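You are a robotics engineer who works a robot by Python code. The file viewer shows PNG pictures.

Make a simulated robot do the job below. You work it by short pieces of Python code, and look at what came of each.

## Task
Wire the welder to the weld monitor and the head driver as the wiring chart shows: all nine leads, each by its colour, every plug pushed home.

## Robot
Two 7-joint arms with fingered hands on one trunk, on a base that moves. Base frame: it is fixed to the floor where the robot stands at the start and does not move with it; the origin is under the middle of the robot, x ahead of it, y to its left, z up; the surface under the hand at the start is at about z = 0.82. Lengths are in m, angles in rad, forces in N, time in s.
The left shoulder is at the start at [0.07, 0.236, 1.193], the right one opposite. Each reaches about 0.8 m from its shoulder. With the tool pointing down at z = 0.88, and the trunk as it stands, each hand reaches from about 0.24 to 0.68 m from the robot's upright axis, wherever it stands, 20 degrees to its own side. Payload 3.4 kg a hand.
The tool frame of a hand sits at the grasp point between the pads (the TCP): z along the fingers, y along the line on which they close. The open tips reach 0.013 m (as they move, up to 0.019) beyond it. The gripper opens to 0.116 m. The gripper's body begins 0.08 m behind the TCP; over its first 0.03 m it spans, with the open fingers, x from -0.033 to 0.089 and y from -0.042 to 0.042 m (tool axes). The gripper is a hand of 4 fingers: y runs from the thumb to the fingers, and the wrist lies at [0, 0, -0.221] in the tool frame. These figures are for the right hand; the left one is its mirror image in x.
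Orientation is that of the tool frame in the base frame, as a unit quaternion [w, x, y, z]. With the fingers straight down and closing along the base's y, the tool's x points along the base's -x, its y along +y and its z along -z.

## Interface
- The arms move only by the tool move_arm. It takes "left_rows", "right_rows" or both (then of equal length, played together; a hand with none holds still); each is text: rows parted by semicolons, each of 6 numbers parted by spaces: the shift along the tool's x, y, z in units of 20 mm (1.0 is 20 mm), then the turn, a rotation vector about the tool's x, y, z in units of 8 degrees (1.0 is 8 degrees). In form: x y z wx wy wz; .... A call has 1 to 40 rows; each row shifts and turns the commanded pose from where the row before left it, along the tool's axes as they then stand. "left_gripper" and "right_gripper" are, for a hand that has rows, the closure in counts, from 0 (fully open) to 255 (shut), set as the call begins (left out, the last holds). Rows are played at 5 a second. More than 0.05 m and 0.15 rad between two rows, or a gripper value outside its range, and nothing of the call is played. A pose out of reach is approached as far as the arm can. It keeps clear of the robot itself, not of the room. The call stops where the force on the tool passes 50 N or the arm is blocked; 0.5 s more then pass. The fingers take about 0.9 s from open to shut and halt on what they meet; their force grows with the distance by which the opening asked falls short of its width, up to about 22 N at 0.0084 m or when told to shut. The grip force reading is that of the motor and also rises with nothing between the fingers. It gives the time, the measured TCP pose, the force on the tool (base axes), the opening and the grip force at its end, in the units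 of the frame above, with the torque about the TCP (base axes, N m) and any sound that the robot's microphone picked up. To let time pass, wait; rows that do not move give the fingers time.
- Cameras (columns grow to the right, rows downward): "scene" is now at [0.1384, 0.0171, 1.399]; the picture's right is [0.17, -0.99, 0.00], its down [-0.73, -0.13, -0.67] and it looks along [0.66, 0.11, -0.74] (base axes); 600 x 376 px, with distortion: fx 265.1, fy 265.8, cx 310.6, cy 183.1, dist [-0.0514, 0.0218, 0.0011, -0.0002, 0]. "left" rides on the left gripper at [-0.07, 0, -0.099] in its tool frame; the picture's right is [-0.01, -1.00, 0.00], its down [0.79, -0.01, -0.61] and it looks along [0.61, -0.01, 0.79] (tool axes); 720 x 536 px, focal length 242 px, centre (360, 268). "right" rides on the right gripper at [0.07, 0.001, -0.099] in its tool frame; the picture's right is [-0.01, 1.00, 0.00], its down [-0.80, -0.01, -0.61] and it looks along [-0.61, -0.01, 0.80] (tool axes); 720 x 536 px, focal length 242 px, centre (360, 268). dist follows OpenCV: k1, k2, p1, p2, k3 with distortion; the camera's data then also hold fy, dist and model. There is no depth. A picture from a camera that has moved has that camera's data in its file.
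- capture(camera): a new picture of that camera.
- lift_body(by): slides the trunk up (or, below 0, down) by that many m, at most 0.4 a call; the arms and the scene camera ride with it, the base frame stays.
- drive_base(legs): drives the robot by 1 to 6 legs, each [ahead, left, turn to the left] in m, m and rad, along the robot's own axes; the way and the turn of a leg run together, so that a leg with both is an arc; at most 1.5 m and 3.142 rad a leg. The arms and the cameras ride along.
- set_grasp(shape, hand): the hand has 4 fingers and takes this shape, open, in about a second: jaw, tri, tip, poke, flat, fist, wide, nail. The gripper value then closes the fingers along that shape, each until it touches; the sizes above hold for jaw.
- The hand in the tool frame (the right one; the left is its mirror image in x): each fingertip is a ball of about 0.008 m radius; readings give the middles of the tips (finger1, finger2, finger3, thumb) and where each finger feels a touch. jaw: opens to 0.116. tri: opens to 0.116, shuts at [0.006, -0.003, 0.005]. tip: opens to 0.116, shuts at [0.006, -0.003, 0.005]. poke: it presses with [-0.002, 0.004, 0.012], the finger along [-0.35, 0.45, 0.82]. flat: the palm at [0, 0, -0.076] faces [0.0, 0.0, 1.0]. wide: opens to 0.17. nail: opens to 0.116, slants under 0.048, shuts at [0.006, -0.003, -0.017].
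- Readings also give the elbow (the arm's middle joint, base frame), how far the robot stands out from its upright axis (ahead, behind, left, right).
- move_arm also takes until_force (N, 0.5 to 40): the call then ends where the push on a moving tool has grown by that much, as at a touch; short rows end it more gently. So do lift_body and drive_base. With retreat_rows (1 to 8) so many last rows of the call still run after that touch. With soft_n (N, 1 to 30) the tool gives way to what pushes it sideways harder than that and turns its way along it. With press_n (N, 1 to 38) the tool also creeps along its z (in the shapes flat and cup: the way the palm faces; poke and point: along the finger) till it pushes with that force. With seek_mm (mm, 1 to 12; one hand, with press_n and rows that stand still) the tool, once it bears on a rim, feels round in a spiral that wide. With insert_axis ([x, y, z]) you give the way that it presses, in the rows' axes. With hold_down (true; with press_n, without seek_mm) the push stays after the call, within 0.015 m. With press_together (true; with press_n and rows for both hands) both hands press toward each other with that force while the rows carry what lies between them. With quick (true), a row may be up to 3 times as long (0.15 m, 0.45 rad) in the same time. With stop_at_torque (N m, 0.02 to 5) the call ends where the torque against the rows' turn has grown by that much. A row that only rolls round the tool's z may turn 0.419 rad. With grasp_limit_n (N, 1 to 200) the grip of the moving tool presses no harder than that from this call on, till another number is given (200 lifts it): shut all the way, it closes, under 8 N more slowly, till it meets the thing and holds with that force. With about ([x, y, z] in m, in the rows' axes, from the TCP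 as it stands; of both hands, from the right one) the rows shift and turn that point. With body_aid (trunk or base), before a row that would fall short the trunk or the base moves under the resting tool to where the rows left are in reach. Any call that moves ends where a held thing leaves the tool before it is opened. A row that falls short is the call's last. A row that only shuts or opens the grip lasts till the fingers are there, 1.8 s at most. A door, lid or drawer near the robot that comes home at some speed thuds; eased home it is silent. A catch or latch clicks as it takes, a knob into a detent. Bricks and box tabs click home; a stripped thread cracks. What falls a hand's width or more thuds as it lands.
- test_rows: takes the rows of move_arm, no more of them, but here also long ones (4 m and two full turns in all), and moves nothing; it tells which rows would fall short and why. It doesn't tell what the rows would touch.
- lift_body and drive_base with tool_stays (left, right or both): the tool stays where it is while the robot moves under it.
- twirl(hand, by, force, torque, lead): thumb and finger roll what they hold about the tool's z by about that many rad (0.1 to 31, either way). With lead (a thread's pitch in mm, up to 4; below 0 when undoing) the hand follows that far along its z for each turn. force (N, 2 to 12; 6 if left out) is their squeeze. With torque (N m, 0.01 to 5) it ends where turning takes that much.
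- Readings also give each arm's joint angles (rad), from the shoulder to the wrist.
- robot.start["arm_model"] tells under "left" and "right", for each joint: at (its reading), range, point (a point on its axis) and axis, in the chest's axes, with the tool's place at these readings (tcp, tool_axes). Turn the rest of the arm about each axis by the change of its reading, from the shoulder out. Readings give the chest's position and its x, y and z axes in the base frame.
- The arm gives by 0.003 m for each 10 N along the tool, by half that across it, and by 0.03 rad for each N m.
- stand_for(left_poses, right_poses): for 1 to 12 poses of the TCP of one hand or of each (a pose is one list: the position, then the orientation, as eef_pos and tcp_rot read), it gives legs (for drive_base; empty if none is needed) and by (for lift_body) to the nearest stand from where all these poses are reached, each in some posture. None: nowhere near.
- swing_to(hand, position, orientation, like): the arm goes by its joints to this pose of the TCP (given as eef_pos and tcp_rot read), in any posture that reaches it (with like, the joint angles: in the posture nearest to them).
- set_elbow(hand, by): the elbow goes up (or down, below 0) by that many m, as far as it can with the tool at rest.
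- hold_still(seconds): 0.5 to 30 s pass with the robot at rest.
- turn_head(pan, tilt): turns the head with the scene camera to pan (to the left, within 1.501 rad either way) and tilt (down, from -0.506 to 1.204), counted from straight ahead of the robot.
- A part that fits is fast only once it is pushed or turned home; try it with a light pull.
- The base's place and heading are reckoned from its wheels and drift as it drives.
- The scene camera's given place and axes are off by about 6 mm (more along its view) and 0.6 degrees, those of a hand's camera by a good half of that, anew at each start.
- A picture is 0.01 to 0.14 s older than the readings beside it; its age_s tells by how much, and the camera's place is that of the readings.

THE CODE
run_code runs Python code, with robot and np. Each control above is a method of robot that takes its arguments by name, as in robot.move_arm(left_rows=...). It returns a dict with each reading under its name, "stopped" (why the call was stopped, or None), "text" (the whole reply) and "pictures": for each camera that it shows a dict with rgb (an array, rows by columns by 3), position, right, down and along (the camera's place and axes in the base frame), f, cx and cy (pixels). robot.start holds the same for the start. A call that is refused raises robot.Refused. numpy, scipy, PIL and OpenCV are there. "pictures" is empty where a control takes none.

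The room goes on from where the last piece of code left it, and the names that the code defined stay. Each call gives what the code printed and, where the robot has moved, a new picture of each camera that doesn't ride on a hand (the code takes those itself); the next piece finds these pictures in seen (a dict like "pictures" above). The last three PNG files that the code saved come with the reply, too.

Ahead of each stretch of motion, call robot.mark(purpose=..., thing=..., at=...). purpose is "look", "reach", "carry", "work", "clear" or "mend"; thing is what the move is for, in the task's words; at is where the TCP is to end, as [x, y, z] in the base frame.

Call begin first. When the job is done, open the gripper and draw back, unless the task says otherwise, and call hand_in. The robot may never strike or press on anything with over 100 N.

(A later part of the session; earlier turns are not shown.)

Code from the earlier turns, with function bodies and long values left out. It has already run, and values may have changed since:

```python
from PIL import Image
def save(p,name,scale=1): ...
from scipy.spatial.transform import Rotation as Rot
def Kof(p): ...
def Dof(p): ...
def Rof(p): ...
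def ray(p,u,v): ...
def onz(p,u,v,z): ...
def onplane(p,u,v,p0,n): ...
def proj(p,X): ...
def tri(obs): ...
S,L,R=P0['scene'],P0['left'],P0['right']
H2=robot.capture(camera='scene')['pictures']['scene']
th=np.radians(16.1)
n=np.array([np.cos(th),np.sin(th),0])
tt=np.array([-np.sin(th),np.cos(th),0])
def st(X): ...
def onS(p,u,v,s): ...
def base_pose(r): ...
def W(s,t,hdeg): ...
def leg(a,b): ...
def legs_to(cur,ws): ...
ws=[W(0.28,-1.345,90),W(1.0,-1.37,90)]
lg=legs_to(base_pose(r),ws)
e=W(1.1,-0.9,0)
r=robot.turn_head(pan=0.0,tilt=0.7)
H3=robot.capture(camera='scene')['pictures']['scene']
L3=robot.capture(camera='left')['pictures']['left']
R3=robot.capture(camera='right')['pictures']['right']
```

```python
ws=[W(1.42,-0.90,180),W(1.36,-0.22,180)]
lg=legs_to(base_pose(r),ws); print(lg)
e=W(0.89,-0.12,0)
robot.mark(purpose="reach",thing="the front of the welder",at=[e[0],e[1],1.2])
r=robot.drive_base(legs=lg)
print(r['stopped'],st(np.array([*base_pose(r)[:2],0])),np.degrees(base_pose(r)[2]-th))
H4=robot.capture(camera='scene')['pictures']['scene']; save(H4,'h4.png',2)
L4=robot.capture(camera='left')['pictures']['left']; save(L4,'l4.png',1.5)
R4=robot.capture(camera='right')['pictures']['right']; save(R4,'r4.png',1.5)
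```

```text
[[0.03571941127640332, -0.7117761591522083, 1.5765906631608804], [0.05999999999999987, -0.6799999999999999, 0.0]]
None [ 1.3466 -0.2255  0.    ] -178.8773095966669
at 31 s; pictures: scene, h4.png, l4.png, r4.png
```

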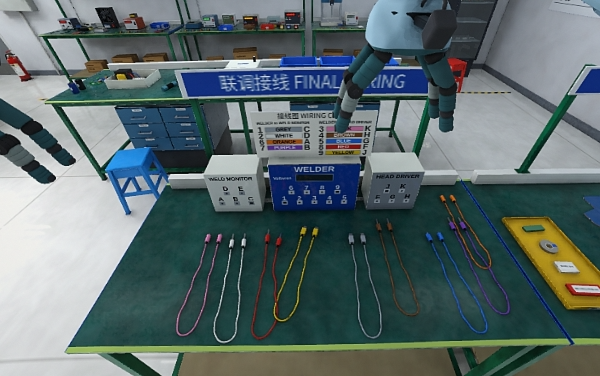

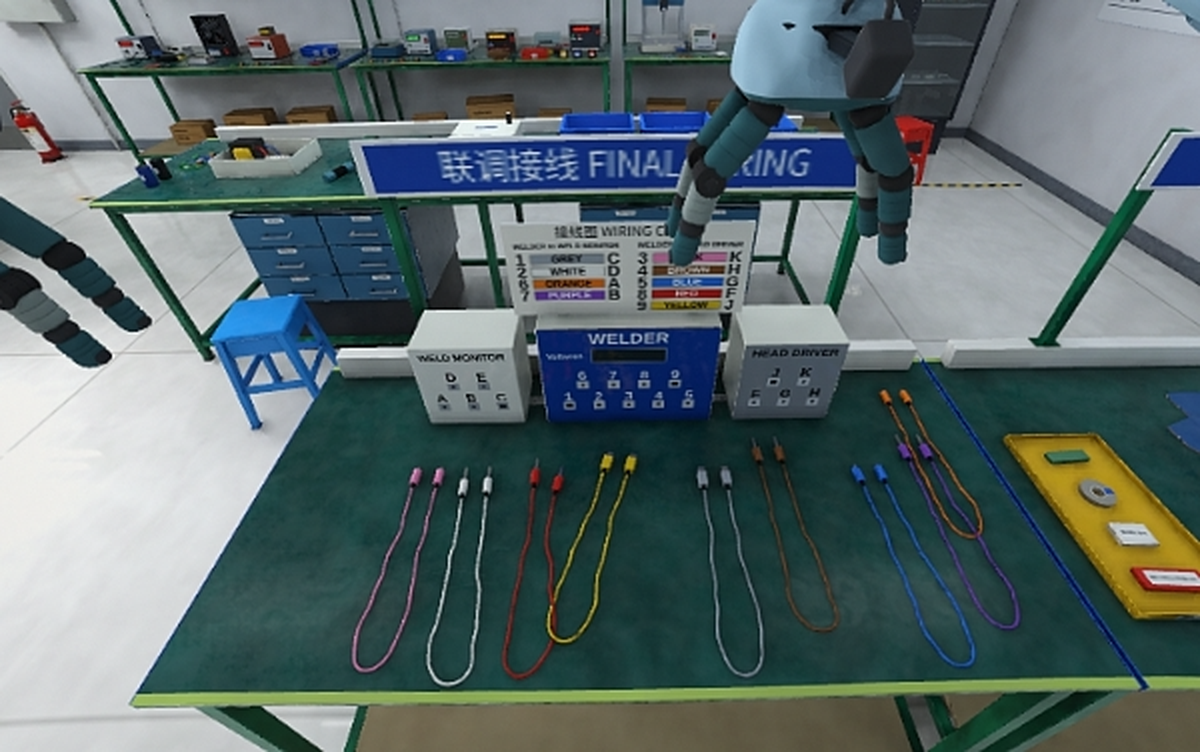

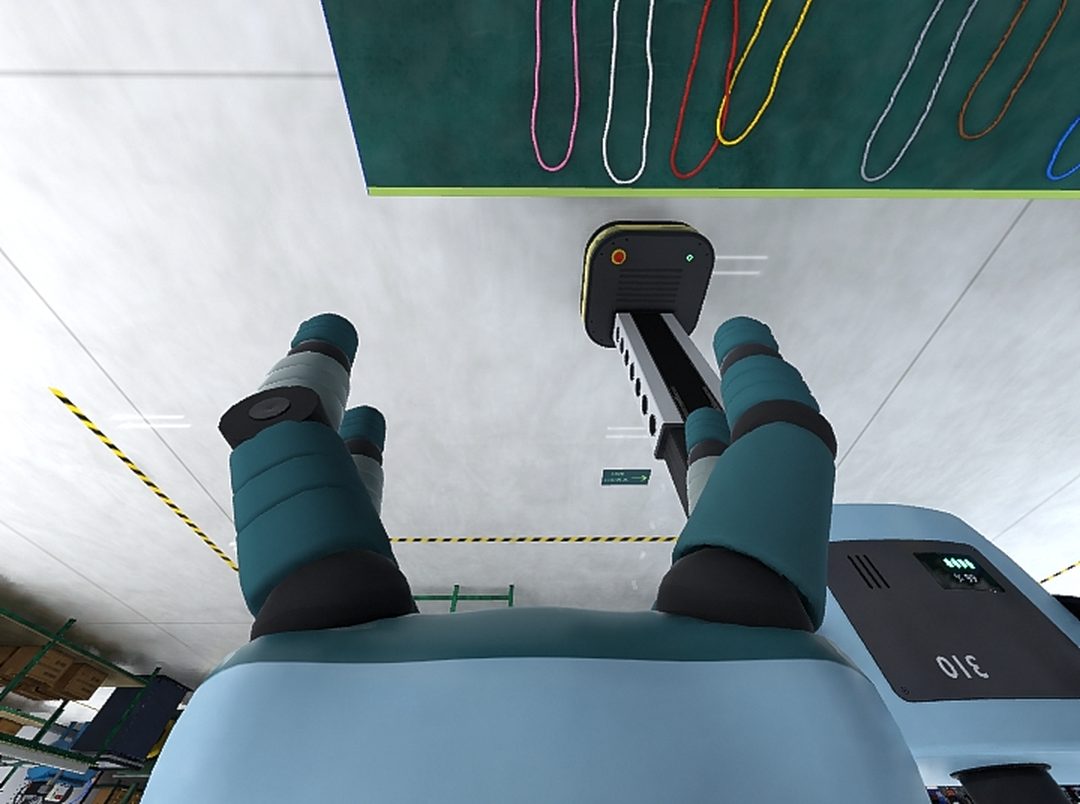

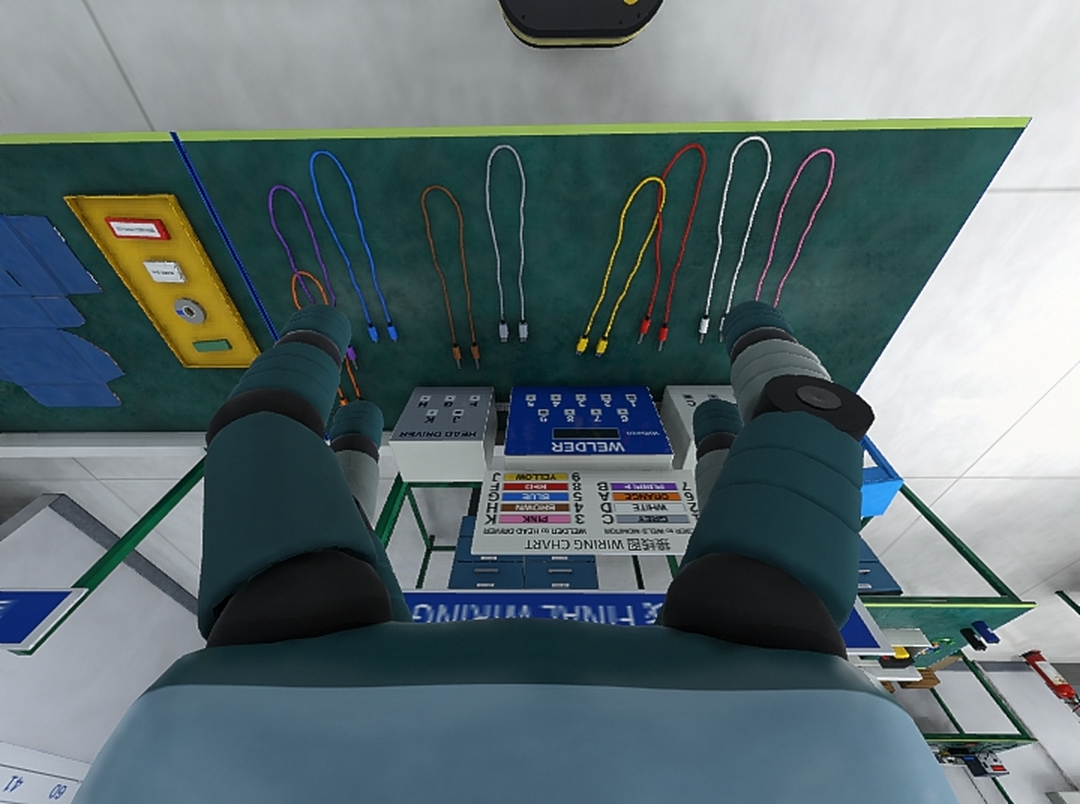

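```python
def crop(p,u0,v0,u1,v1,sc,name,rot=False):
    im=Image.fromarray(p['rgb'][v0:v1,u0:u1]).resize((int((u1-u0)*sc),int((v1-v0)*sc)),Image.BICUBIC)
    if rot: im=im.rotate(180)
    im.save(name)
crop(H4,195,100,435,260,5,'c1.png'); crop(R4,250,190,500,380,5,'c2.png',True)
print('edge',[st(onz(H4,u/2,v/2,.82)) for u,v in [(132,707),(600,702),(1146,689)]])
print('edgeR',[st(onz(R4,u/1.5,v/1.5,.82)) for u,v in [(1031,117),(600,124),(172,131)]])
print('feet',[st(onz(H4,u/2,v/2,.82)) for u,v in [(431,423),(526,422),(548,421),(709,419),(733,418),(826,417)]])
AM=robot.start['arm_model']
def fk(h,q,full=False):
    m=AM[h]; Rm=np.eye(3); p=np.zeros(3); pts=[];axs=[]
    for i in range(7):
        a=np.array(m['axis'][i]);a=a/np.linalg.norm(a); o=np.array(m['point'][i])
        pts.append(Rm@o+p); axs.append(Rm@a)
        Ri=Rot.from_rotvec(a*(q[i]-m['at'][i])).as_matrix()
        p=Rm@(o-Ri@o)+p; Rm=Rm@Ri
    T=Rm@np.array(m['tcp'])+p; A=Rm@np.array(m['tool_axes']).T
    return (T,A,np.array(pts),np.array(axs)) if full else (T,A)
def chest(r): return np.array(r['chest position']),np.array(r['chest axes']).T
def Rq(q): return Rot.from_quat([q[1],q[2],q[3],q[0]]).as_matrix()
def qR(Rm):
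    q=Rot.from_matrix(Rm).as_quat(); return [float(q[3]),float(q[0]),float(q[1]),float(q[2])]
cp,cR=chest(r)
for h in('left','right'):
    T,A,pts,axs=fk(h,r[h+'_joint angles'],True); print(h,cR@T+cp,r[h+'_eef_pos'],np.linalg.norm(Rot.from_matrix((cR@A).T@Rq(r[h+'_tcp_rot'])).as_rotvec()))
    T,A,pts,axs=fk(h,np.zeros(7),True); print(T,A,pts,axs,sep='\n')
print(r['text'])
```

```text
edge [array([ 0.9827, -0.9008,  0.82  ]), array([ 0.9603, -0.2652,  0.82  ]), array([0.9339, 0.4968, 0.82  ])]
edgeR [array([ 0.974 , -0.9346,  0.82  ]), array([ 0.9559, -0.236 ,  0.82  ]), array([0.9373, 0.4742, 0.82  ])]
feet [array([ 0.4478, -0.6451,  0.82  ]), array([ 0.4402, -0.4455,  0.82  ]), array([ 0.4363, -0.3997,  0.82  ]), array([ 0.4234, -0.0611,  0.82  ]), array([ 0.4195, -0.0098,  0.82  ]), array([0.413, 0.19 , 0.82 ])]
left [ 1.0836 -0.3483  1.437 ] [1.0786, -0.3534, 1.4331] 0.00674504810104201
[ 0.0683  0.2354 -0.7976]
[[-0.      1.      0.0047]
 [ 1.      0.      0.002 ]
 [ 0.002   0.0047 -1.    ]]
[[ 0.0647  0.1669  0.0007]
 [ 0.0647  0.2338  0.0008]
 [ 0.0651  0.234  -0.0813]
 [ 0.0946  0.2344 -0.2726]
 [ 0.0664  0.2346 -0.3699]
 [ 0.0674  0.235  -0.5762]
 [ 0.0676  0.2351 -0.6312]]
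[[ 0.     -1.     -0.0019]
 [ 1.     -0.      0.0046]
 [-0.0046 -0.0019  1.    ]
 [-0.0001 -1.     -0.002 ]
 [-0.0047 -0.002   1.    ]
 [-0.     -1.     -0.002 ]
 [-0.0047 -0.002   1.    ]]
right [0.8925 0.1149 1.4747] [0.8885, 0.1097, 1.4718] 0.004221679065692807
[ 0.0683 -0.2367 -0.7985]
[[ 0.      1.      0.0045]
 [ 1.     -0.0001  0.002 ]
 [ 0.002   0.0045 -1.    ]]
[[ 0.0647 -0.1715  0.0001]
 [ 0.0646 -0.2384  0.    ]
 [ 0.065  -0.2382 -0.0821]
 [ 0.0946 -0.2378 -0.2733]
 [ 0.0663 -0.2376 -0.3706]
 [ 0.0673 -0.2371 -0.577 ]
 [ 0.0676 -0.2371 -0.632 ]]
[[ 0.     -1.     -0.0019]
 [-1.      0.     -0.0045]
 [ 0.0045  0.0019 -1.    ]
 [-0.0001 -1.     -0.0019]
 [ 0.0045  0.0019 -1.    ]
 [-0.     -1.     -0.0019]
 [ 0.0045  0.002  -1.    ]]
clock: 30.9
left_eef_pos: [1.0786, -0.3534, 1.4331]
left_tcp_rot: [-0.003, 0.989, 0.149, 0.001]
left_contact_force: [0.2, 0.1, 0.5]
left_torque: [0.0, -0.03, -0.01]
left_width: 0.1158
left_finger_force: 0.0
left_shape: jaw
left_fingertips: [[-0.019, 0.066, 0.0051], [0.0188, 0.0659, 0.0054], [0.0192, -0.0658, 0.0054], [-0.0192, -0.0654, 0.005]]
left_joint angles: [-0.168, 2.229, 0.436, 1.529, -0.918, 1.777, -1.34]
left_elbow: [1.3729, -0.3067, 1.5791]
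right_eef_pos: [0.8885, 0.1097, 1.4718]
right_tcp_rot: [-0.002, 0.989, 0.15, 0.0]
right_contact_force: [-0.4, -0.7, 0.0]
right_torque: [0.02, 0.04, 0.0]
right_width: 0.1159
right_finger_force: 0.0
right_shape: jaw
right_fingertips: [[0.019, 0.0661, 0.0052], [-0.0187, 0.0658, 0.0053], [-0.0192, -0.0659, 0.004], [0.0197, -0.0664, 0.005]]
right_joint angles: [2.143, 0.375, -1.477, 1.237, 2.011, -2.011, -0.583]
right_elbow: [0.9908, 0.3668, 1.5537]
trunk travel left (down, up): [-0.915, 0.025]
robot x, y, heading: [1.3563, 0.1568, -2.841]
stands out: [0.516, 0.263, 0.521, 0.374]
chest position: [1.3579, 0.1531, 1.409]
chest axes: [[-0.9551, -0.2962, -0.0025], [0.2962, -0.9551, -0.0025], [-0.0016, -0.0031, 1.0]]
head pan, tilt: [-0.002, 0.7]
cut short: leg 1
at 31 s; pictures: c1.png, c2.png
```

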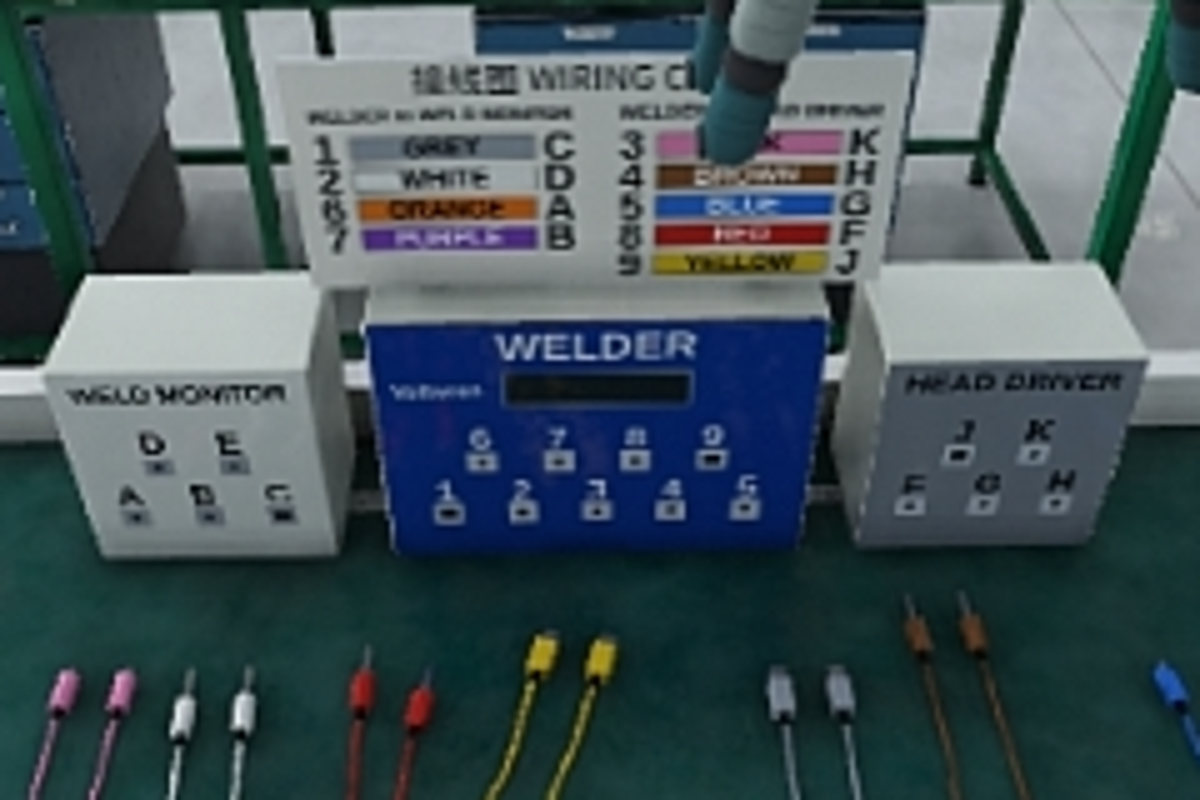

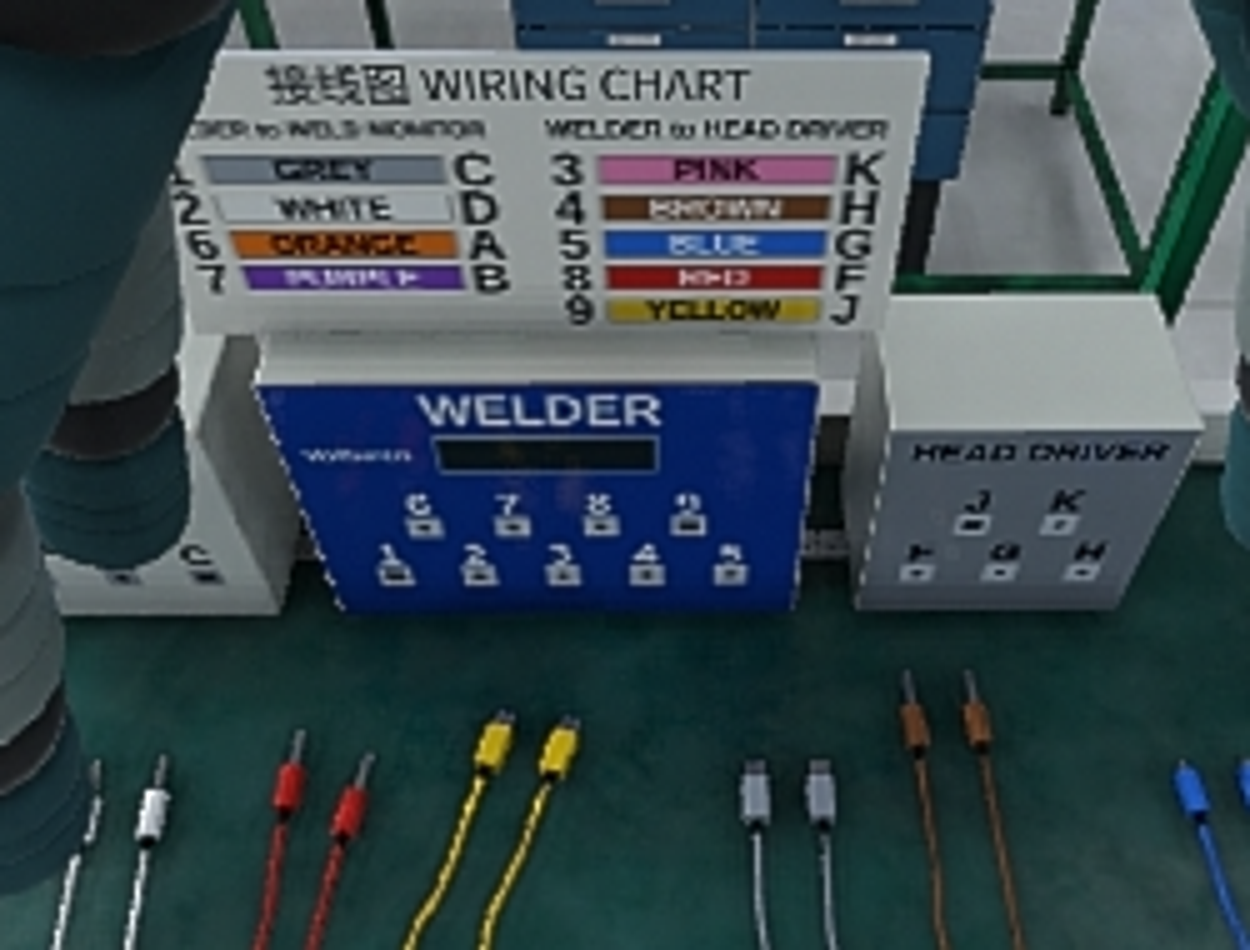

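```python
robot.mark(purpose="reach",thing="the leads on the bench",at=[1.0786,-0.3534,1.143])
r=robot.lift_body(by=-0.29)
print(r['stopped'],r['chest position'])
r=robot.set_grasp(shape='tip',hand='left')
print(r['text'])
H5=robot.capture(camera='scene')['pictures']['scene']; save(H5,'h5.png',2)
L5=robot.capture(camera='left')['pictures']['left']; save(L5,'l5.png',1.5)
R5=robot.capture(camera='right')['pictures']['right']; save(R5,'r5.png',2)
```

```text
None [1.3582, 0.1546, 1.1184]
clock: 35.9
left_eef_pos: [1.0776, -0.3522, 1.1448]
left_tcp_rot: [-0.002, 0.989, 0.149, 0.002]
left_contact_force: [0.0, 0.9, -0.3]
left_torque: [0.0, 0.0, 0.01]
left_width: 0.1158
left_finger_force: 0.1
left_shape: tip
left_fingertips: [[-0.019, 0.066, 0.0051], [0.0188, 0.0659, 0.0054], [0.0192, -0.0658, 0.0054], [-0.0192, -0.0654, 0.005]]
left_joint angles: [-0.173, 2.232, 0.436, 1.522, -0.916, 1.775, -1.344]
left_elbow: [1.3759, -0.3044, 1.288]
right_eef_pos: [0.8881, 0.1121, 1.1814]
right_tcp_rot: [-0.001, 0.989, 0.15, 0.001]
right_contact_force: [-0.3, -0.8, -0.1]
right_torque: [0.01, 0.01, -0.01]
right_width: 0.1159
right_finger_force: 0.0
right_shape: jaw
right_fingertips: [[0.019, 0.0661, 0.0052], [-0.0187, 0.0658, 0.0053], [-0.0192, -0.0659, 0.004], [0.0197, -0.0664, 0.005]]
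right_joint angles: [2.143, 0.374, -1.48, 1.234, 2.011, -2.011, -0.586]
right_elbow: [0.9907, 0.3649, 1.2633]
trunk travel left (down, up): [-0.625, 0.315]
robot x, y, heading: [1.3563, 0.1569, -2.841]
stands out: [0.516, 0.263, 0.518, 0.376]
chest position: [1.3582, 0.1545, 1.1184]
chest axes: [[-0.9552, -0.2961, -0.0025], [0.2961, -0.9552, -0.001], [-0.0021, -0.0017, 1.0]]
head pan, tilt: [-0.002, 0.7]
at 36 s; pictures: scene, h5.png, l5.png, r5.png
```

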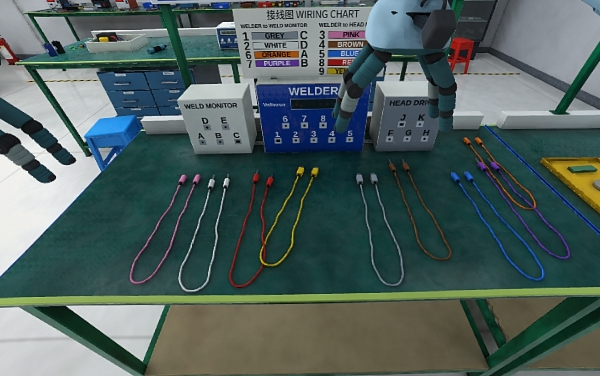

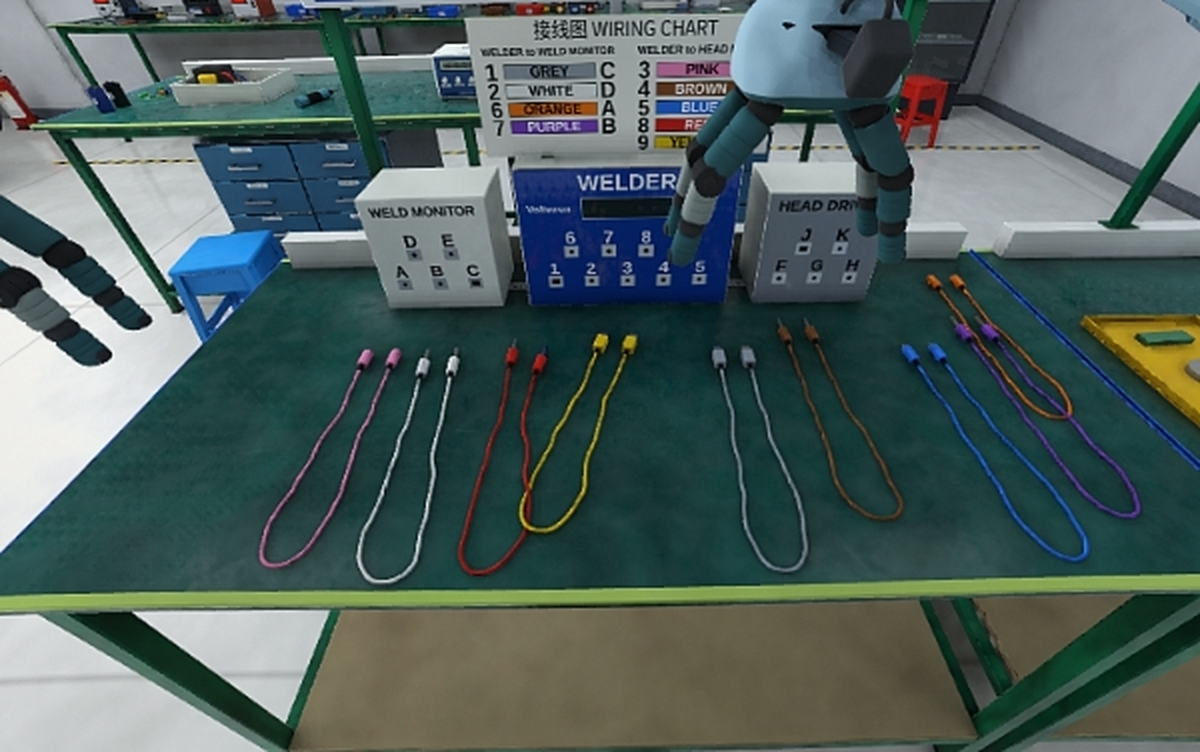

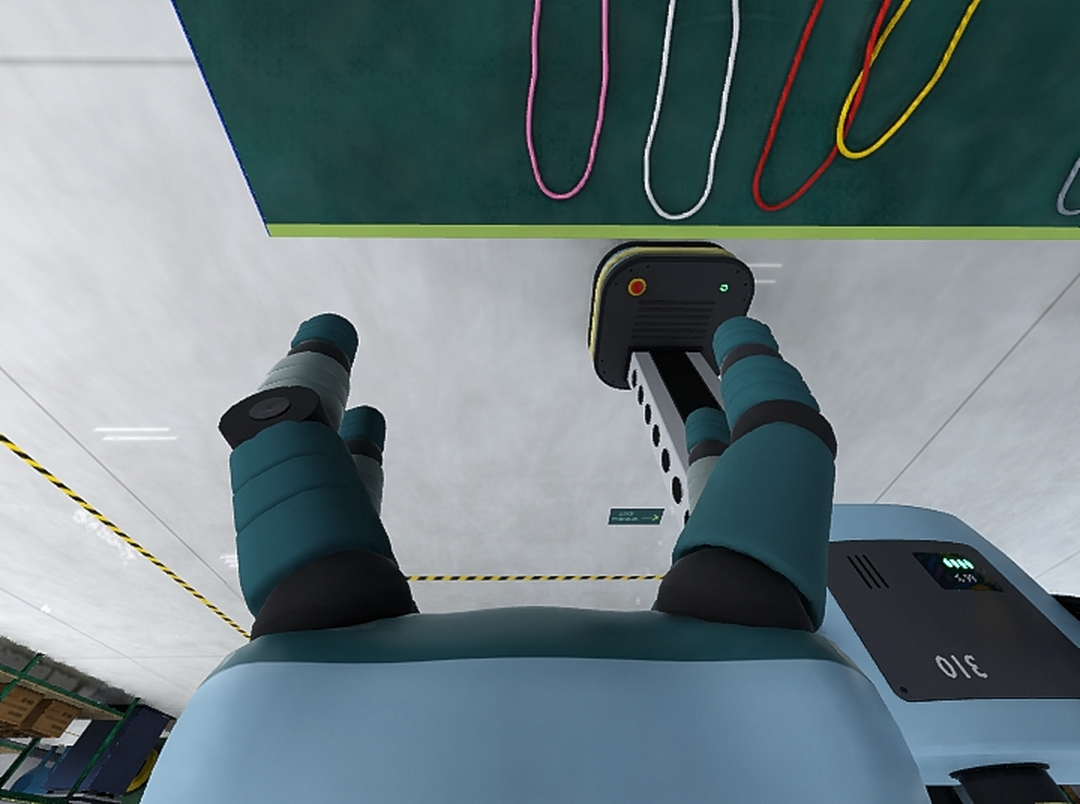

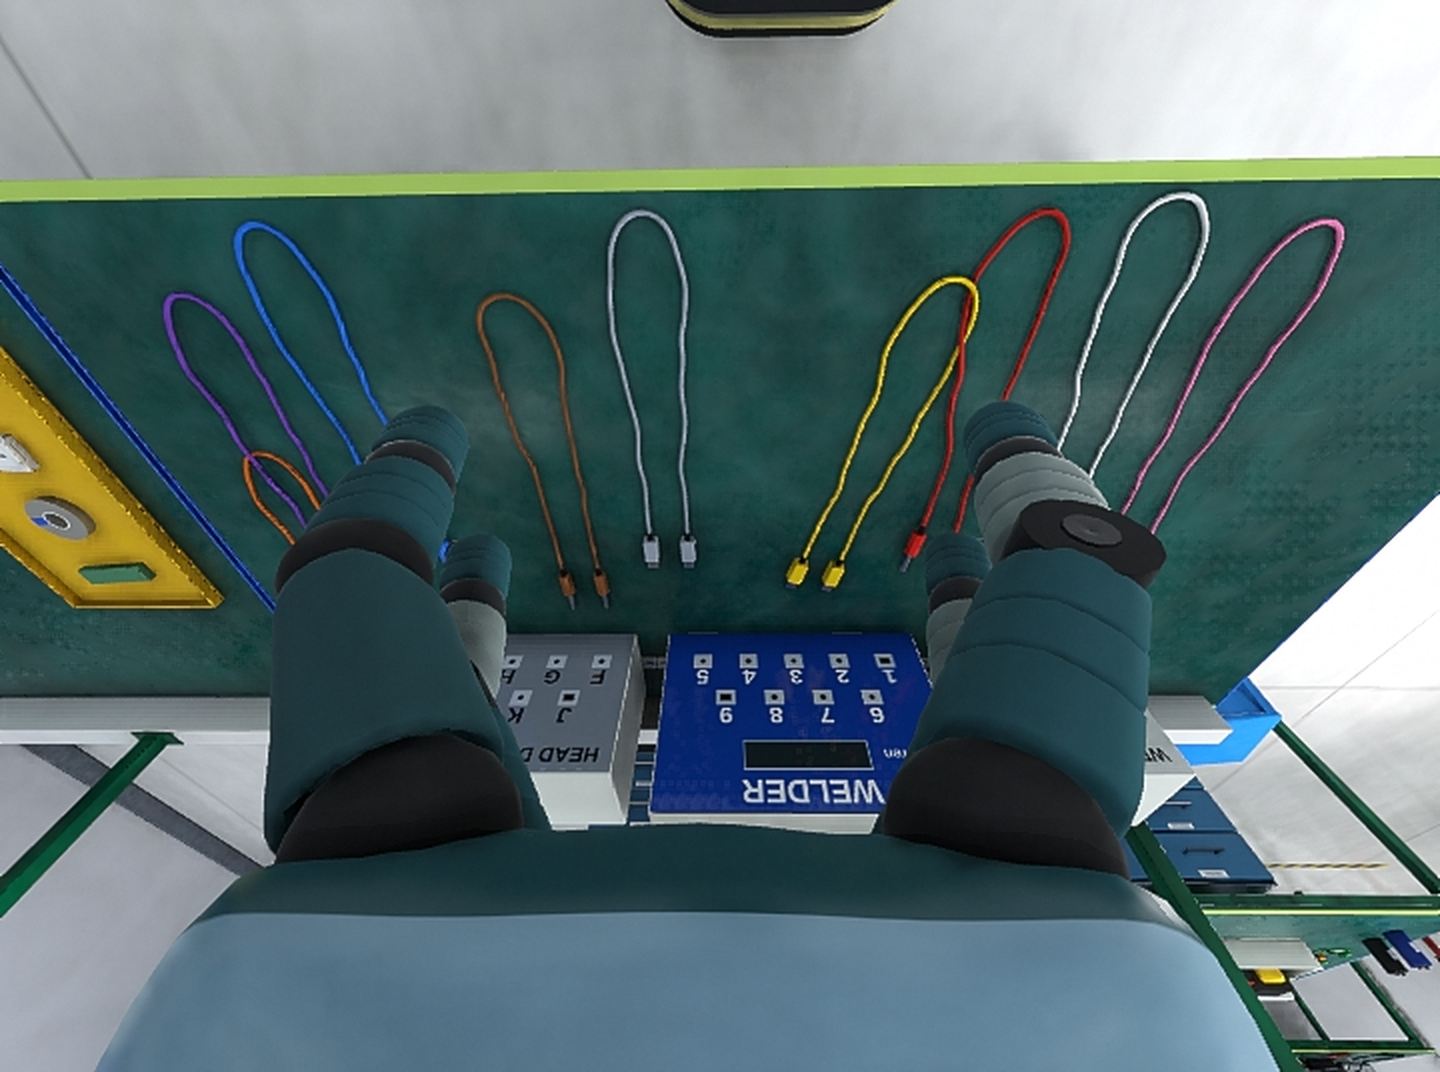

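```python
sH5={'A':(405,285),'B':(439,284),'C':(476,283),'D':(414,255),'E':(451,254),'1':(556,282),'2':(592,281),'3':(628,281),'4':(664,280),'5':(699,279),'6':(572,252),'7':(609,251),'8':(646,250),'F':(779,278),'G':(814,278),'H':(849,277),'J':(804,248),'K':(840,248)}
sR5={'1':(885,661),'2':(839,661),'3':(794,661),'4':(749,661),'5':(703,661),'6':(872,697),'7':(823,697),'8':(774,697),'9':(726,697),'F':(602,662),'G':(557,662),'H':(513,662),'J':(568,697),'K':(520,698)}
sH4={'A':(136,517),'B':(209,516),'C':(282,515),'D':(158,467),'E':(234,466),'1':(449,513),'2':(523,512),'3':(596,511),'4':(670,509),'5':(745,508),'6':(482,462),'7':(558,461),'8':(635,460),'9':(711,459),'F':(909,505),'G':(983,504),'H':(1056,502),'J':(958,455),'K':(1033,454)}
sR4={'1':(396,574),'2':(479,574),'3':(563,574),'4':(647,574),'5':(730,573),'6':(424,527),'7':(512,527),'8':(601,526),'9':(688,526),'F':(917,572),'G':(1000,572),'H':(1081,571),'J':(972,524),'K':(1060,523)}
SX={}
for k in 'ABCDE123456789FGHJK':
    ob=[]
    if k in sH5: ob.append((H5,sH5[k][0]/2-.25,sH5[k][1]/2-.25))
    if k in sR5: ob.append((R5,sR5[k][0]/2-.25,sR5[k][1]/2-.25))
    if k in sH4: ob.append((H4,195+sH4[k][0]/5-.4,100+sH4[k][1]/5-.4))
    if k in sR4: ob.append((R4,499.6-sR4[k][0]/5,379.6-sR4[k][1]/5))
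    X,e=tri(ob); SX[k]=X; print(k,st(X),e)
for nm,a,b in [('grey L',(719,355),(688,552)),('grey R',(748,355),(651,552)),('brown L',(785,334),(601,584)),('brown R',(813,333),(568,584)),('yel L',(601,342),(833,575)),('yel R',(630,343),(797,573))]:
    X,e=tri([(H5,a[0]/2-.25,a[1]/2-.25),(R5,b[0]/2-.25,b[1]/2-.25)]); print(nm,st(X),e)
ob=[(R4,499.6-a/5,379.6-b/5) for a,b in [(755,798),(820,798)]]
print(st(tri([ob[0],(R5,688/2-.25,552/2-.25)])[0]),st(tri([ob[1],(R5,651/2-.25,552/2-.25)])[0]))
print('base front L',st(tri([(L4,650/1.5,221/1.5),(L5,672/1.5,241/1.5)])[0]), 'estop',st(tri([(L4,618/1.5,257/1.5),(L5,637/1.5,287/1.5)])[0]))
print('base front R',[st(onz(R5,775/2,38/2,z)) for z in (0.03,0.1,0.2)],[st(onz(R4,575/1.5,48/1.5,z)) for z in (0.03,0.1,0.2)])
print('shelf',[st(onz(H5,u/2,v/2,z)) for u,v,z in [(288,748,.2),(975,745,.2),(288,748,.3)]])
print('edge',[st(onz(R5,u/2,v/2,.82)) for u,v in [(0,182),(720,168),(1440,156)]])
```

```text
A [ 0.4415 -0.6122  0.8636] [0.0017, 0.0017]
B [ 0.442  -0.5518  0.8663] [0.0025, 0.0025]
C [ 0.4384 -0.4908  0.866 ] [0.001, 0.001]
D [ 0.444  -0.5812  0.9219] [0.0017, 0.0017]
E [ 0.4424 -0.5205  0.9229] [0.0015, 0.0015]
1 [ 0.4427 -0.3563  0.8748] [0.0034, 0.0029, 0.0044, 0.0041]
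2 [ 0.4427 -0.2963  0.8765] [0.003, 0.0028, 0.0043, 0.0044]
3 [ 0.4411 -0.2371  0.8762] [0.0035, 0.0035, 0.0042, 0.0038]
4 [ 0.4413 -0.1775  0.8784] [0.0035, 0.0046, 0.0048, 0.0032]
5 [ 0.4398 -0.1182  0.8791] [0.0021, 0.0049, 0.0057, 0.0035]
6 [ 0.4426 -0.3264  0.9299] [0.0029, 0.0024, 0.0039, 0.0039]
7 [ 0.4421 -0.2669  0.9311] [0.0023, 0.0026, 0.0039, 0.0035]
8 [ 0.4408 -0.2072  0.9318] [0.0014, 0.0034, 0.0042, 0.003]
9 [ 0.4393 -0.1488  0.932 ] [0.0038, 0.0052, 0.0024]
F [0.4365 0.0146 0.8804] [0.003, 0.0061, 0.0062, 0.003]
G [0.4344 0.0743 0.8798] [0.0028, 0.0066, 0.0073, 0.0033]
H [0.4334 0.1326 0.8812] [0.0037, 0.0081, 0.0085, 0.0041]
J [0.4357 0.0447 0.9343] [0.0035, 0.0065, 0.0059, 0.0037]
K [0.4325 0.1044 0.9336] [0.0034, 0.0064, 0.0061, 0.0033]
grey L [ 0.6074 -0.1029  0.8537] [0.0027, 0.0027]
grey R [ 0.6062 -0.0607  0.8532] [0.0028, 0.0028]
brown L [0.56   0.0019 0.8575] [0.0033, 0.0033]
brown R [0.5667 0.0395 0.8651] [0.0048, 0.0048]
yel L [ 0.5679 -0.2757  0.8449] [0.0025, 0.0025]
yel R [ 0.572  -0.2317  0.8467] [0.0026, 0.0026]
[ 0.5934 -0.1043  0.8384] [ 0.593  -0.0611  0.8388]
base front L [ 1.1542 -0.2078  0.0061] estop [ 1.224  -0.3588  0.2404]
base front R [array([ 1.1435, -0.2342,  0.03  ]), array([ 1.1328, -0.2289,  0.1   ]), array([ 1.1175, -0.2212,  0.2   ])] [array([ 1.1426, -0.2401,  0.03  ]), array([ 1.134 , -0.2355,  0.1   ]), array([ 1.1217, -0.229 ,  0.2   ])]
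shelf [array([ 0.9499, -0.8415,  0.2   ]), array([0.9226, 0.4128, 0.2   ]), array([ 0.9726, -0.7878,  0.3   ])]
edge [array([0.9371, 0.4167, 0.82  ]), array([ 0.9529, -0.1376,  0.82  ]), array([ 0.9671, -0.6762,  0.82  ])]
at 36 s; pictures: none, as the robot has not moved
```

```python
from scipy.optimize import least_squares
def toolR(h,pitch,yaw=0,roll=0):
    p=np.radians(pitch); z=np.array([np.sin(p),0,-np.cos(p)])
    x=np.array([-np.cos(p),0,-np.sin(p)])*(1 if h=='left' else -1); y=np.cross(z,x)
    return Rot.from_euler('z',yaw,degrees=True).as_matrix()@Rot.from_euler('x',roll,degrees=True).as_matrix()@np.stack([x,y,z],1)
def ik(h,T,A,q0,w=0.01):
    rg=np.array(AM[h]['range'])
    def f(q):
        t,a=fk(h,q); return np.r_[(t-T)*10,Rot.from_matrix(a.T@A).as_rotvec()*3,w*(q-q0)]
    s=least_squares(f,np.clip(q0,rg[:,0]+.01,rg[:,1]-.01),bounds=(rg[:,0],rg[:,1]))
    t,a=fk(h,s.x); return s.x,np.linalg.norm(t-T)
rng=np.random.default_rng(0)
for h,sg in(('left',1),('right',-1)):
    rg=np.array(AM[h]['range']); sols=[]
    T=np.array([0.6,0.15*sg,-0.2]);A=toolR(h,55)
    for i in range(25):
        q,e=ik(h,T,A,rng.uniform(rg[:,0],rg[:,1]),0.002)
        if e<1e-3: sols.append(np.r_[q,fk(h,q,True)[2][3],np.minimum(q-rg[:,0],rg[:,1]-q).min()])
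    sols=np.array(sols); print(h); print(sols[np.argsort(-sols[:,-1])].round(2))
```

```text
left
[[ 1.36  0.82 -1.57  1.95 -2.7   1.17 -0.18  0.27  0.41 -0.04  0.16]
 [ 0.27 -0.39 -0.04  1.95 -0.35 -1.26  1.46  0.16  0.13 -0.23  0.01]
 [ 2.2   0.42 -2.57  1.95 -2.54  0.8   0.56  0.29  0.33  0.13  0.  ]
 [-1.08  2.57  0.76  1.95 -2.55  0.91  0.35  0.29  0.37  0.1   0.  ]
 [ 0.27 -0.4  -0.04  1.95  2.79  1.26 -1.69  0.16  0.13 -0.23  0.  ]
 [ 0.28 -0.25 -0.12  1.95  2.86  1.3  -1.55  0.17  0.16 -0.24  0.  ]
 [ 1.42  0.81 -1.64  1.95  0.46 -1.16  3.    0.27  0.41 -0.03  0.  ]
 [ 0.85  0.7  -0.98  1.95 -2.86  1.3  -0.53  0.24  0.39 -0.13  0.  ]
 [ 0.85  0.7  -0.98  1.95 -2.86  1.3  -0.53  0.24  0.39 -0.13  0.  ]
 [-1.08  2.57  0.76  1.95  0.59 -0.91 -2.79  0.29  0.37  0.1   0.  ]
 [-1.08  2.57  0.76  1.95 -2.55  0.91  0.35  0.29  0.37  0.1   0.  ]
 [ 1.83  0.72 -2.11  1.95  0.55 -1.02 -3.    0.28  0.4   0.05  0.  ]
 [ 0.85  0.7  -0.98  1.95 -2.86  1.3  -0.53  0.24  0.39 -0.13  0.  ]
 [ 0.28 -0.25 -0.12  1.95  2.86  1.3  -1.55  0.17  0.16 -0.24  0.  ]
 [ 0.85  0.7  -0.98  1.95 -2.86  1.3  -0.53  0.24  0.39 -0.13  0.  ]
 [ 1.83  0.72 -2.11  1.95  0.55 -1.02 -3.    0.28  0.4   0.05  0.  ]]
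right
[[ 0.48  0.34 -0.52  1.95  0.03 -1.38  2.18  0.21 -0.32 -0.22  0.56]
 [ 0.39  0.14 -0.37  1.95 -0.09 -1.37  1.97  0.19 -0.27 -0.24  0.55]
 [ 0.9   0.71 -1.04  1.95  0.29 -1.3   2.65  0.25 -0.4  -0.13  0.35]
 [ 1.89  0.68 -2.17  1.95 -2.58  1.    0.19  0.29 -0.39  0.06  0.29]
 [ 1.82  0.71 -2.09  1.95 -2.59  1.04  0.13  0.28 -0.4   0.04  0.27]
 [ 1.52  0.79 -1.75  1.95 -2.66  1.14 -0.08  0.28 -0.41 -0.02  0.2 ]
 [ 1.14  0.78 -1.32  1.95  0.38 -1.24  2.83  0.26 -0.41 -0.08  0.18]
 [ 1.25  0.8  -1.44  1.95  0.41 -1.22  2.89  0.27 -0.41 -0.06  0.11]
 [ 1.4   0.8  -1.62  1.95  0.45 -1.17  2.99  0.27 -0.42 -0.04  0.01]
 [ 1.42  0.8  -1.64  1.95  0.46 -1.17  3.    0.27 -0.41 -0.03  0.  ]
 [ 0.27 -0.4  -0.05  1.95  2.78  1.26 -1.68  0.16 -0.13 -0.23  0.  ]
 [ 0.87  0.69 -1.    1.95 -2.86  1.31 -0.52  0.25 -0.39 -0.13  0.  ]
 [ 1.42  0.8  -1.64  1.95  0.46 -1.17  3.    0.27 -0.41 -0.03  0.  ]
 [ 0.87  0.69 -1.    1.95 -2.86  1.31 -0.52  0.25 -0.39 -0.13  0.  ]
 [-1.1   2.57  0.78  1.95 -2.55  0.92  0.34  0.29 -0.37  0.09  0.  ]
 [-1.15  2.52  0.85  1.95 -2.56  0.96  0.28  0.29 -0.38  0.08  0.  ]
 [ 0.29 -0.23 -0.15  1.95  2.86  1.31 -1.52  0.17 -0.17 -0.25  0.  ]
 [-1.1   2.57  0.78  1.95 -2.55  0.92  0.34  0.29 -0.37  0.09  0.  ]]
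at 36 s; pictures: none, as the robot has not moved
```

```python
def best_margin(h,T,A,q0):
    rg=np.array(AM[h]['range']); mid=rg.mean(1); half=(rg[:,1]-rg[:,0])/2
    def f(q):
        t,a=fk(h,q); m=np.minimum(q-rg[:,0],rg[:,1]-q)
        return np.r_[(t-T)*100,Rot.from_matrix(a.T@A).as_rotvec()*30,0.3*np.exp(-m/0.25),0.01*(q-q0)]
    s=least_squares(f,q0,bounds=(rg[:,0],rg[:,1])); q=s.x
    return q,np.linalg.norm(fk(h,q)[0]-T),np.minimum(q-rg[:,0],rg[:,1]-q).min(),fk(h,q,True)[2][3]
qA=np.array([0.6,0.45,-0.65,1.9,0.1,-1.4,2.3]); qB=np.array([1.82,0.71,-2.09,1.95,-2.59,1.04,0.13])
for T,pt,yw,rl in [((0.635,0.02,-0.295),55,0,0),((0.635,-0.08,-0.295),55,0,0),((0.635,0.3,-0.295),55,0,0),((0.635,0.1,-0.295),55,12,0),((0.55,0.12,0.1),55,0,0),((0.6,0.12,0.1),70,0,0),((0.755,0.07,-0.245),55,0,0),((0.755,0.17,-0.19),55,0,0),((0.755,0.17,-0.245),55,0,-25),((0.755,0.17,-0.245),55,0,25),((0.755,0.1,-0.245),50,0,0),((0.755,0.1,-0.245),60,0,0),((0.80,0.22,-0.295),60,0,0)]:
    print(T,pt,yw,rl)
    for nm,q0 in(('A',qA),('B',qB)):
        q,e,m,el=best_margin('left',np.array(T),toolR('left',pt,yw,rl),q0); print('   ',nm,q.round(2),round(e,4),round(m,2),el.round(2))
```

```text
(0.635, 0.02, -0.295) 55 0 0
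    A [ 0.62  0.07 -0.83  1.42 -0.22 -1.15  2.48] 0.0 0.47 [ 0.24  0.23 -0.21]
    B [ 1.62  0.14 -2.19  1.42 -2.59  0.98  0.37] 0.0 0.28 [ 0.34  0.25 -0.  ]
(0.635, -0.08, -0.295) 55 0 0
    A [ 0.81 -0.18 -1.03  1.06 -0.23 -1.14  2.7 ] 0.0 0.22 [ 0.27  0.16 -0.17]
    B [ 1.46 -0.15 -2.04  1.06 -2.53  1.03  0.2 ] 0.0 0.25 [ 0.33  0.17 -0.04]
(0.635, 0.3, -0.295) 55 0 0
    A [ 0.32  0.62 -0.34  1.68  0.32 -0.87  2.02] 0.0 0.84 [ 0.16  0.38 -0.21]
    B [ 0.64  0.94 -0.89  1.68 -2.78  0.75 -0.66] 0.0001 0.08 [ 0.19  0.44 -0.13]
(0.635, 0.1, -0.295) 55 12 0
    A [ 0.51  0.09 -0.66  1.51 -0.35 -1.23  2.49] 0.0 0.49 [ 0.22  0.24 -0.23]
    B [ 1.63  0.27 -2.2   1.51 -2.57  1.11  0.44] 0.0 0.29 [0.34 0.28 0.  ]
(0.55, 0.12, 0.1) 55 0 0
    A [ 1.97  0.67 -1.3   1.84  1.14 -1.6   2.68] 0.0 0.32 [0.27 0.38 0.1 ]
    B [ 2.28  0.69 -1.66  1.84 -1.82  1.39 -0.38] 0.0 0.62 [0.24 0.39 0.15]
(0.6, 0.12, 0.1) 70 0 0
    A [ 1.51  0.56 -0.94  1.88  0.56 -1.59  2.52] 0.0 0.42 [0.31 0.36 0.01]
    B [ 2.19  0.7  -1.73  1.88 -2.2   1.23 -0.24] 0.0 0.64 [0.25 0.39 0.13]
(0.755, 0.07, -0.245) 55 0 0
    A [ 1.08  0.07 -0.98  0.87  0.19 -0.88  2.43] 0.0 0.48 [ 0.31  0.23 -0.11]
    B [ 1.51  0.12 -1.96  0.87 -2.36  0.69 -0.22] 0.0 0.51 [ 0.34  0.24 -0.02]
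(0.755, 0.17, -0.19) 55 0 0
    A [ 1.04  0.33 -0.82  1.14  0.35 -0.98  2.21] 0.0 0.73 [ 0.3   0.3  -0.11]
    B [ 1.62  0.45 -1.89  1.14 -2.3   0.7  -0.38] 0.0 0.56 [0.32 0.33 0.01]
(0.755, 0.17, -0.245) 55 0 -25
    A [ 0.88  0.35 -0.66  1.07  0.62 -0.68  2.19] 0.0 0.75 [ 0.28  0.31 -0.15]
    B [ 1.37  0.54 -1.67  1.07 -2.27  0.37 -0.31] 0.0 0.6 [ 0.31  0.35 -0.05]
(0.755, 0.17, -0.245) 55 0 25
    A [ 1.09  0.23 -1.1   0.96  0.09 -1.01  2.24] 0.0 0.63 [ 0.31  0.27 -0.11]
    B [ 1.56  0.22 -2.09  0.96 -2.45  0.85 -0.42] 0.0 0.41 [ 0.34  0.27 -0.01]
(0.755, 0.1, -0.245) 50 0 0
    A [ 1.14  0.15 -1.04  0.87  0.39 -0.92  2.35] 0.0 0.55 [ 0.32  0.25 -0.1 ]
    B [ 1.5   0.19 -1.85  0.87 -2.23  0.72 -0.44] 0.0 0.6 [ 0.34  0.26 -0.03]
(0.755, 0.1, -0.245) 60 0 0
    A [ 0.94  0.13 -0.82  1.    0.02 -0.84  2.39] 0.0 0.54 [ 0.3   0.25 -0.14]
    B [ 1.57  0.2  -2.11  1.   -2.53  0.65  0.06] 0.0 0.33 [ 0.34  0.26 -0.01]
(0.8, 0.22, -0.295) 60 0 0
    A [ 1.11  0.19 -1.03  0.48  0.44 -0.38  2.2 ] 0.0 0.44 [ 0.32  0.26 -0.11]
    B [ 1.32  0.21 -1.9   0.48 -2.33  0.27 -0.46] 0.0 0.44 [ 0.33  0.27 -0.07]
at 36 s; pictures: none, as the robot has not moved
```

```python
def Rz(a): return Rot.from_euler('z',a).as_matrix()
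class Fr: pass
B=Fr(); B.o=n*0.432+tt*(-0.237); B.h=th+np.radians(181.6)
def b2w(X): return Rz(B.h)@np.array(X,float)+B.o
def w2b(X): return Rz(-B.h)@(np.array(X,float)-B.o)
def Rb2w(A): return Rz(B.h)@A
def baseB(r):
    b=base_pose(r); p=w2b([b[0],b[1],0]); return np.array([p[0],p[1],np.degrees((b[2]-B.h+np.pi)%(2*np.pi)-np.pi)])
def WB(x,y,hdeg=0):
    p=b2w([x,y,0]); return np.array([p[0],p[1],B.h+np.radians(hdeg)])
print('base in B',baseB(r))
b=base_pose(r); cp,cR=chest(r)
robot.set_grasp(shape='tip',hand='right')
for h,sg in(('right',-1),('left',1)):
    T=np.array([b[0],b[1],0])+Rz(b[2])@np.array([0.56,0.15*sg,1.0]); A=Rz(b[2])@toolR(h,55)
    q,e,m,el=best_margin(h,cR.T@(T-cp),cR.T@A,qA); print(h,q.round(2),m,el)
    robot.mark(purpose="reach",thing="the grey lead's plugs",at=list(T))
    r=robot.swing_to(hand=h,position=[float(v) for v in T],orientation=qR(A),like=[float(v) for v in q])
    print(r['stopped'],r[h+'_joint angles'],w2b(r[h+'_eef_pos']),w2b(r[h+'_elbow']))
print(r['text'])
```

```text
base in B [-0.9146  0.0139 -0.4773]
right [ 0.82  0.63 -0.74  2.15  0.34 -1.59  2.46] 0.3653384826299635 [ 0.2499 -0.3831 -0.1427]
None [0.932, 0.731, -0.864, 2.173, 0.422, -1.557, 2.578] [-0.3562 -0.1409  0.9998] [-0.6647 -0.389   1.0033]
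left [ 0.82  0.62 -0.74  2.15  0.34 -1.6   2.46] 0.3669391008882412 [ 0.2505  0.3778 -0.142 ]
None [0.934, 0.71, -0.866, 2.168, 0.41, -1.569, 2.571] [-0.3531  0.16    1.    ] [-0.6565  0.4131  1.0014]
clock: 45.0
left_eef_pos: [0.8658, -0.153, 1.0]
left_tcp_rot: [0.071, 0.877, 0.131, -0.457]
left_contact_force: [-0.4, 0.2, 0.0]
left_torque: [0.0, 0.01, -0.01]
left_width: 0.1159
left_finger_force: 0.0
left_shape: tip
left_fingertips: [[-0.019, 0.066, 0.0051], [0.0188, 0.0659, 0.0054], [0.0192, -0.0658, 0.0054], [-0.0192, -0.0654, 0.005]]
left_joint angles: [0.934, 0.71, -0.866, 2.168, 0.41, -1.569, 2.571]
left_elbow: [1.2318, -0.3019, 1.0014]
right_eef_pos: [0.7769, 0.135, 1.0]
right_tcp_rot: [-0.457, -0.133, 0.877, -0.07]
right_contact_force: [-0.6, 0.6, 0.9]
right_torque: [-0.01, -0.02, -0.02]
right_width: 0.1159
right_finger_force: 0.0
right_shape: tip
right_fingertips: [[0.019, 0.0661, 0.0052], [-0.0187, 0.0658, 0.0053], [-0.0192, -0.0659, 0.004], [0.0197, -0.0664, 0.005]]
right_joint angles: [0.932, 0.731, -0.864, 2.175, 0.422, -1.557, 2.578]
right_elbow: [0.9957, 0.4648, 1.0033]
trunk travel left (down, up): [-0.625, 0.315]
robot x, y, heading: [1.3563, 0.1569, -2.841]
stands out: [0.591, 0.263, 0.472, 0.477]
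chest position: [1.3568, 0.1558, 1.1175]
chest axes: [[-0.9552, -0.2961, -0.0027], [0.2961, -0.9552, 0.0], [-0.0026, -0.0008, 1.0]]
head pan, tilt: [-0.002, 0.7]
at 45 s; pictures: scene
```

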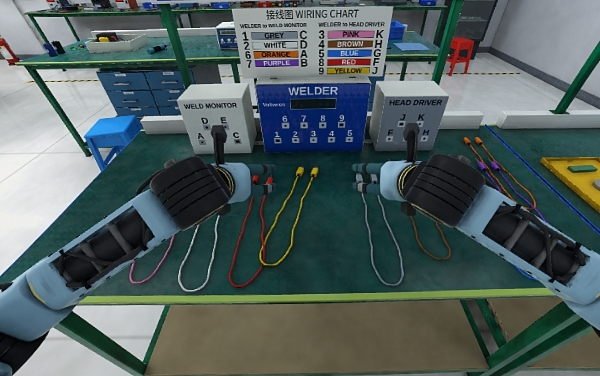

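```python
def cap(c):
    rr=robot.capture(camera=c); p=dict(rr['pictures'][c]); p['cam']=c
    src=rr if 'left_eef_pos' in rr else r
    for h in('left','right'):
        p[h+'_T']=np.array(src[h+'_eef_pos']); p[h+'_R']=Rq(src[h+'_tcp_rot'])
    p['base']=base_pose(src); return p
print(robot.capture(camera='left').keys())
L6=cap('left');R6=cap('right');H6=cap('scene')
robot.mark(purpose="reach",thing="the grey lead's plugs",at=list(b2w([-0.23,0.02,1.0])))
r=robot.drive_base(legs=legs_to(base_pose(r),[WB(-0.79,-0.14)]))
print(r['stopped'],baseB(r)); print(r['text'][-200:])
L7=cap('left');R7=cap('right');H7=cap('scene')
save(L7,'l7.png',2);save(R7,'r7.png',2)
```

```text
dict_keys(['stopped', 'text', 'taken', 'pictures'])
None [-0.7934 -0.1382  0.2102]
s out: [0.592, 0.263, 0.471, 0.477]
chest position: [1.1919, 0.2642, 1.1179]
chest axes: [[-0.9512, -0.3087, -0.0035], [0.3087, -0.9512, 0.0009], [-0.0036, -0.0003, 1.0]]
head pan, tilt: [-0.002, 0.7]
at 47 s; pictures: scene, l7.png, r7.png
```

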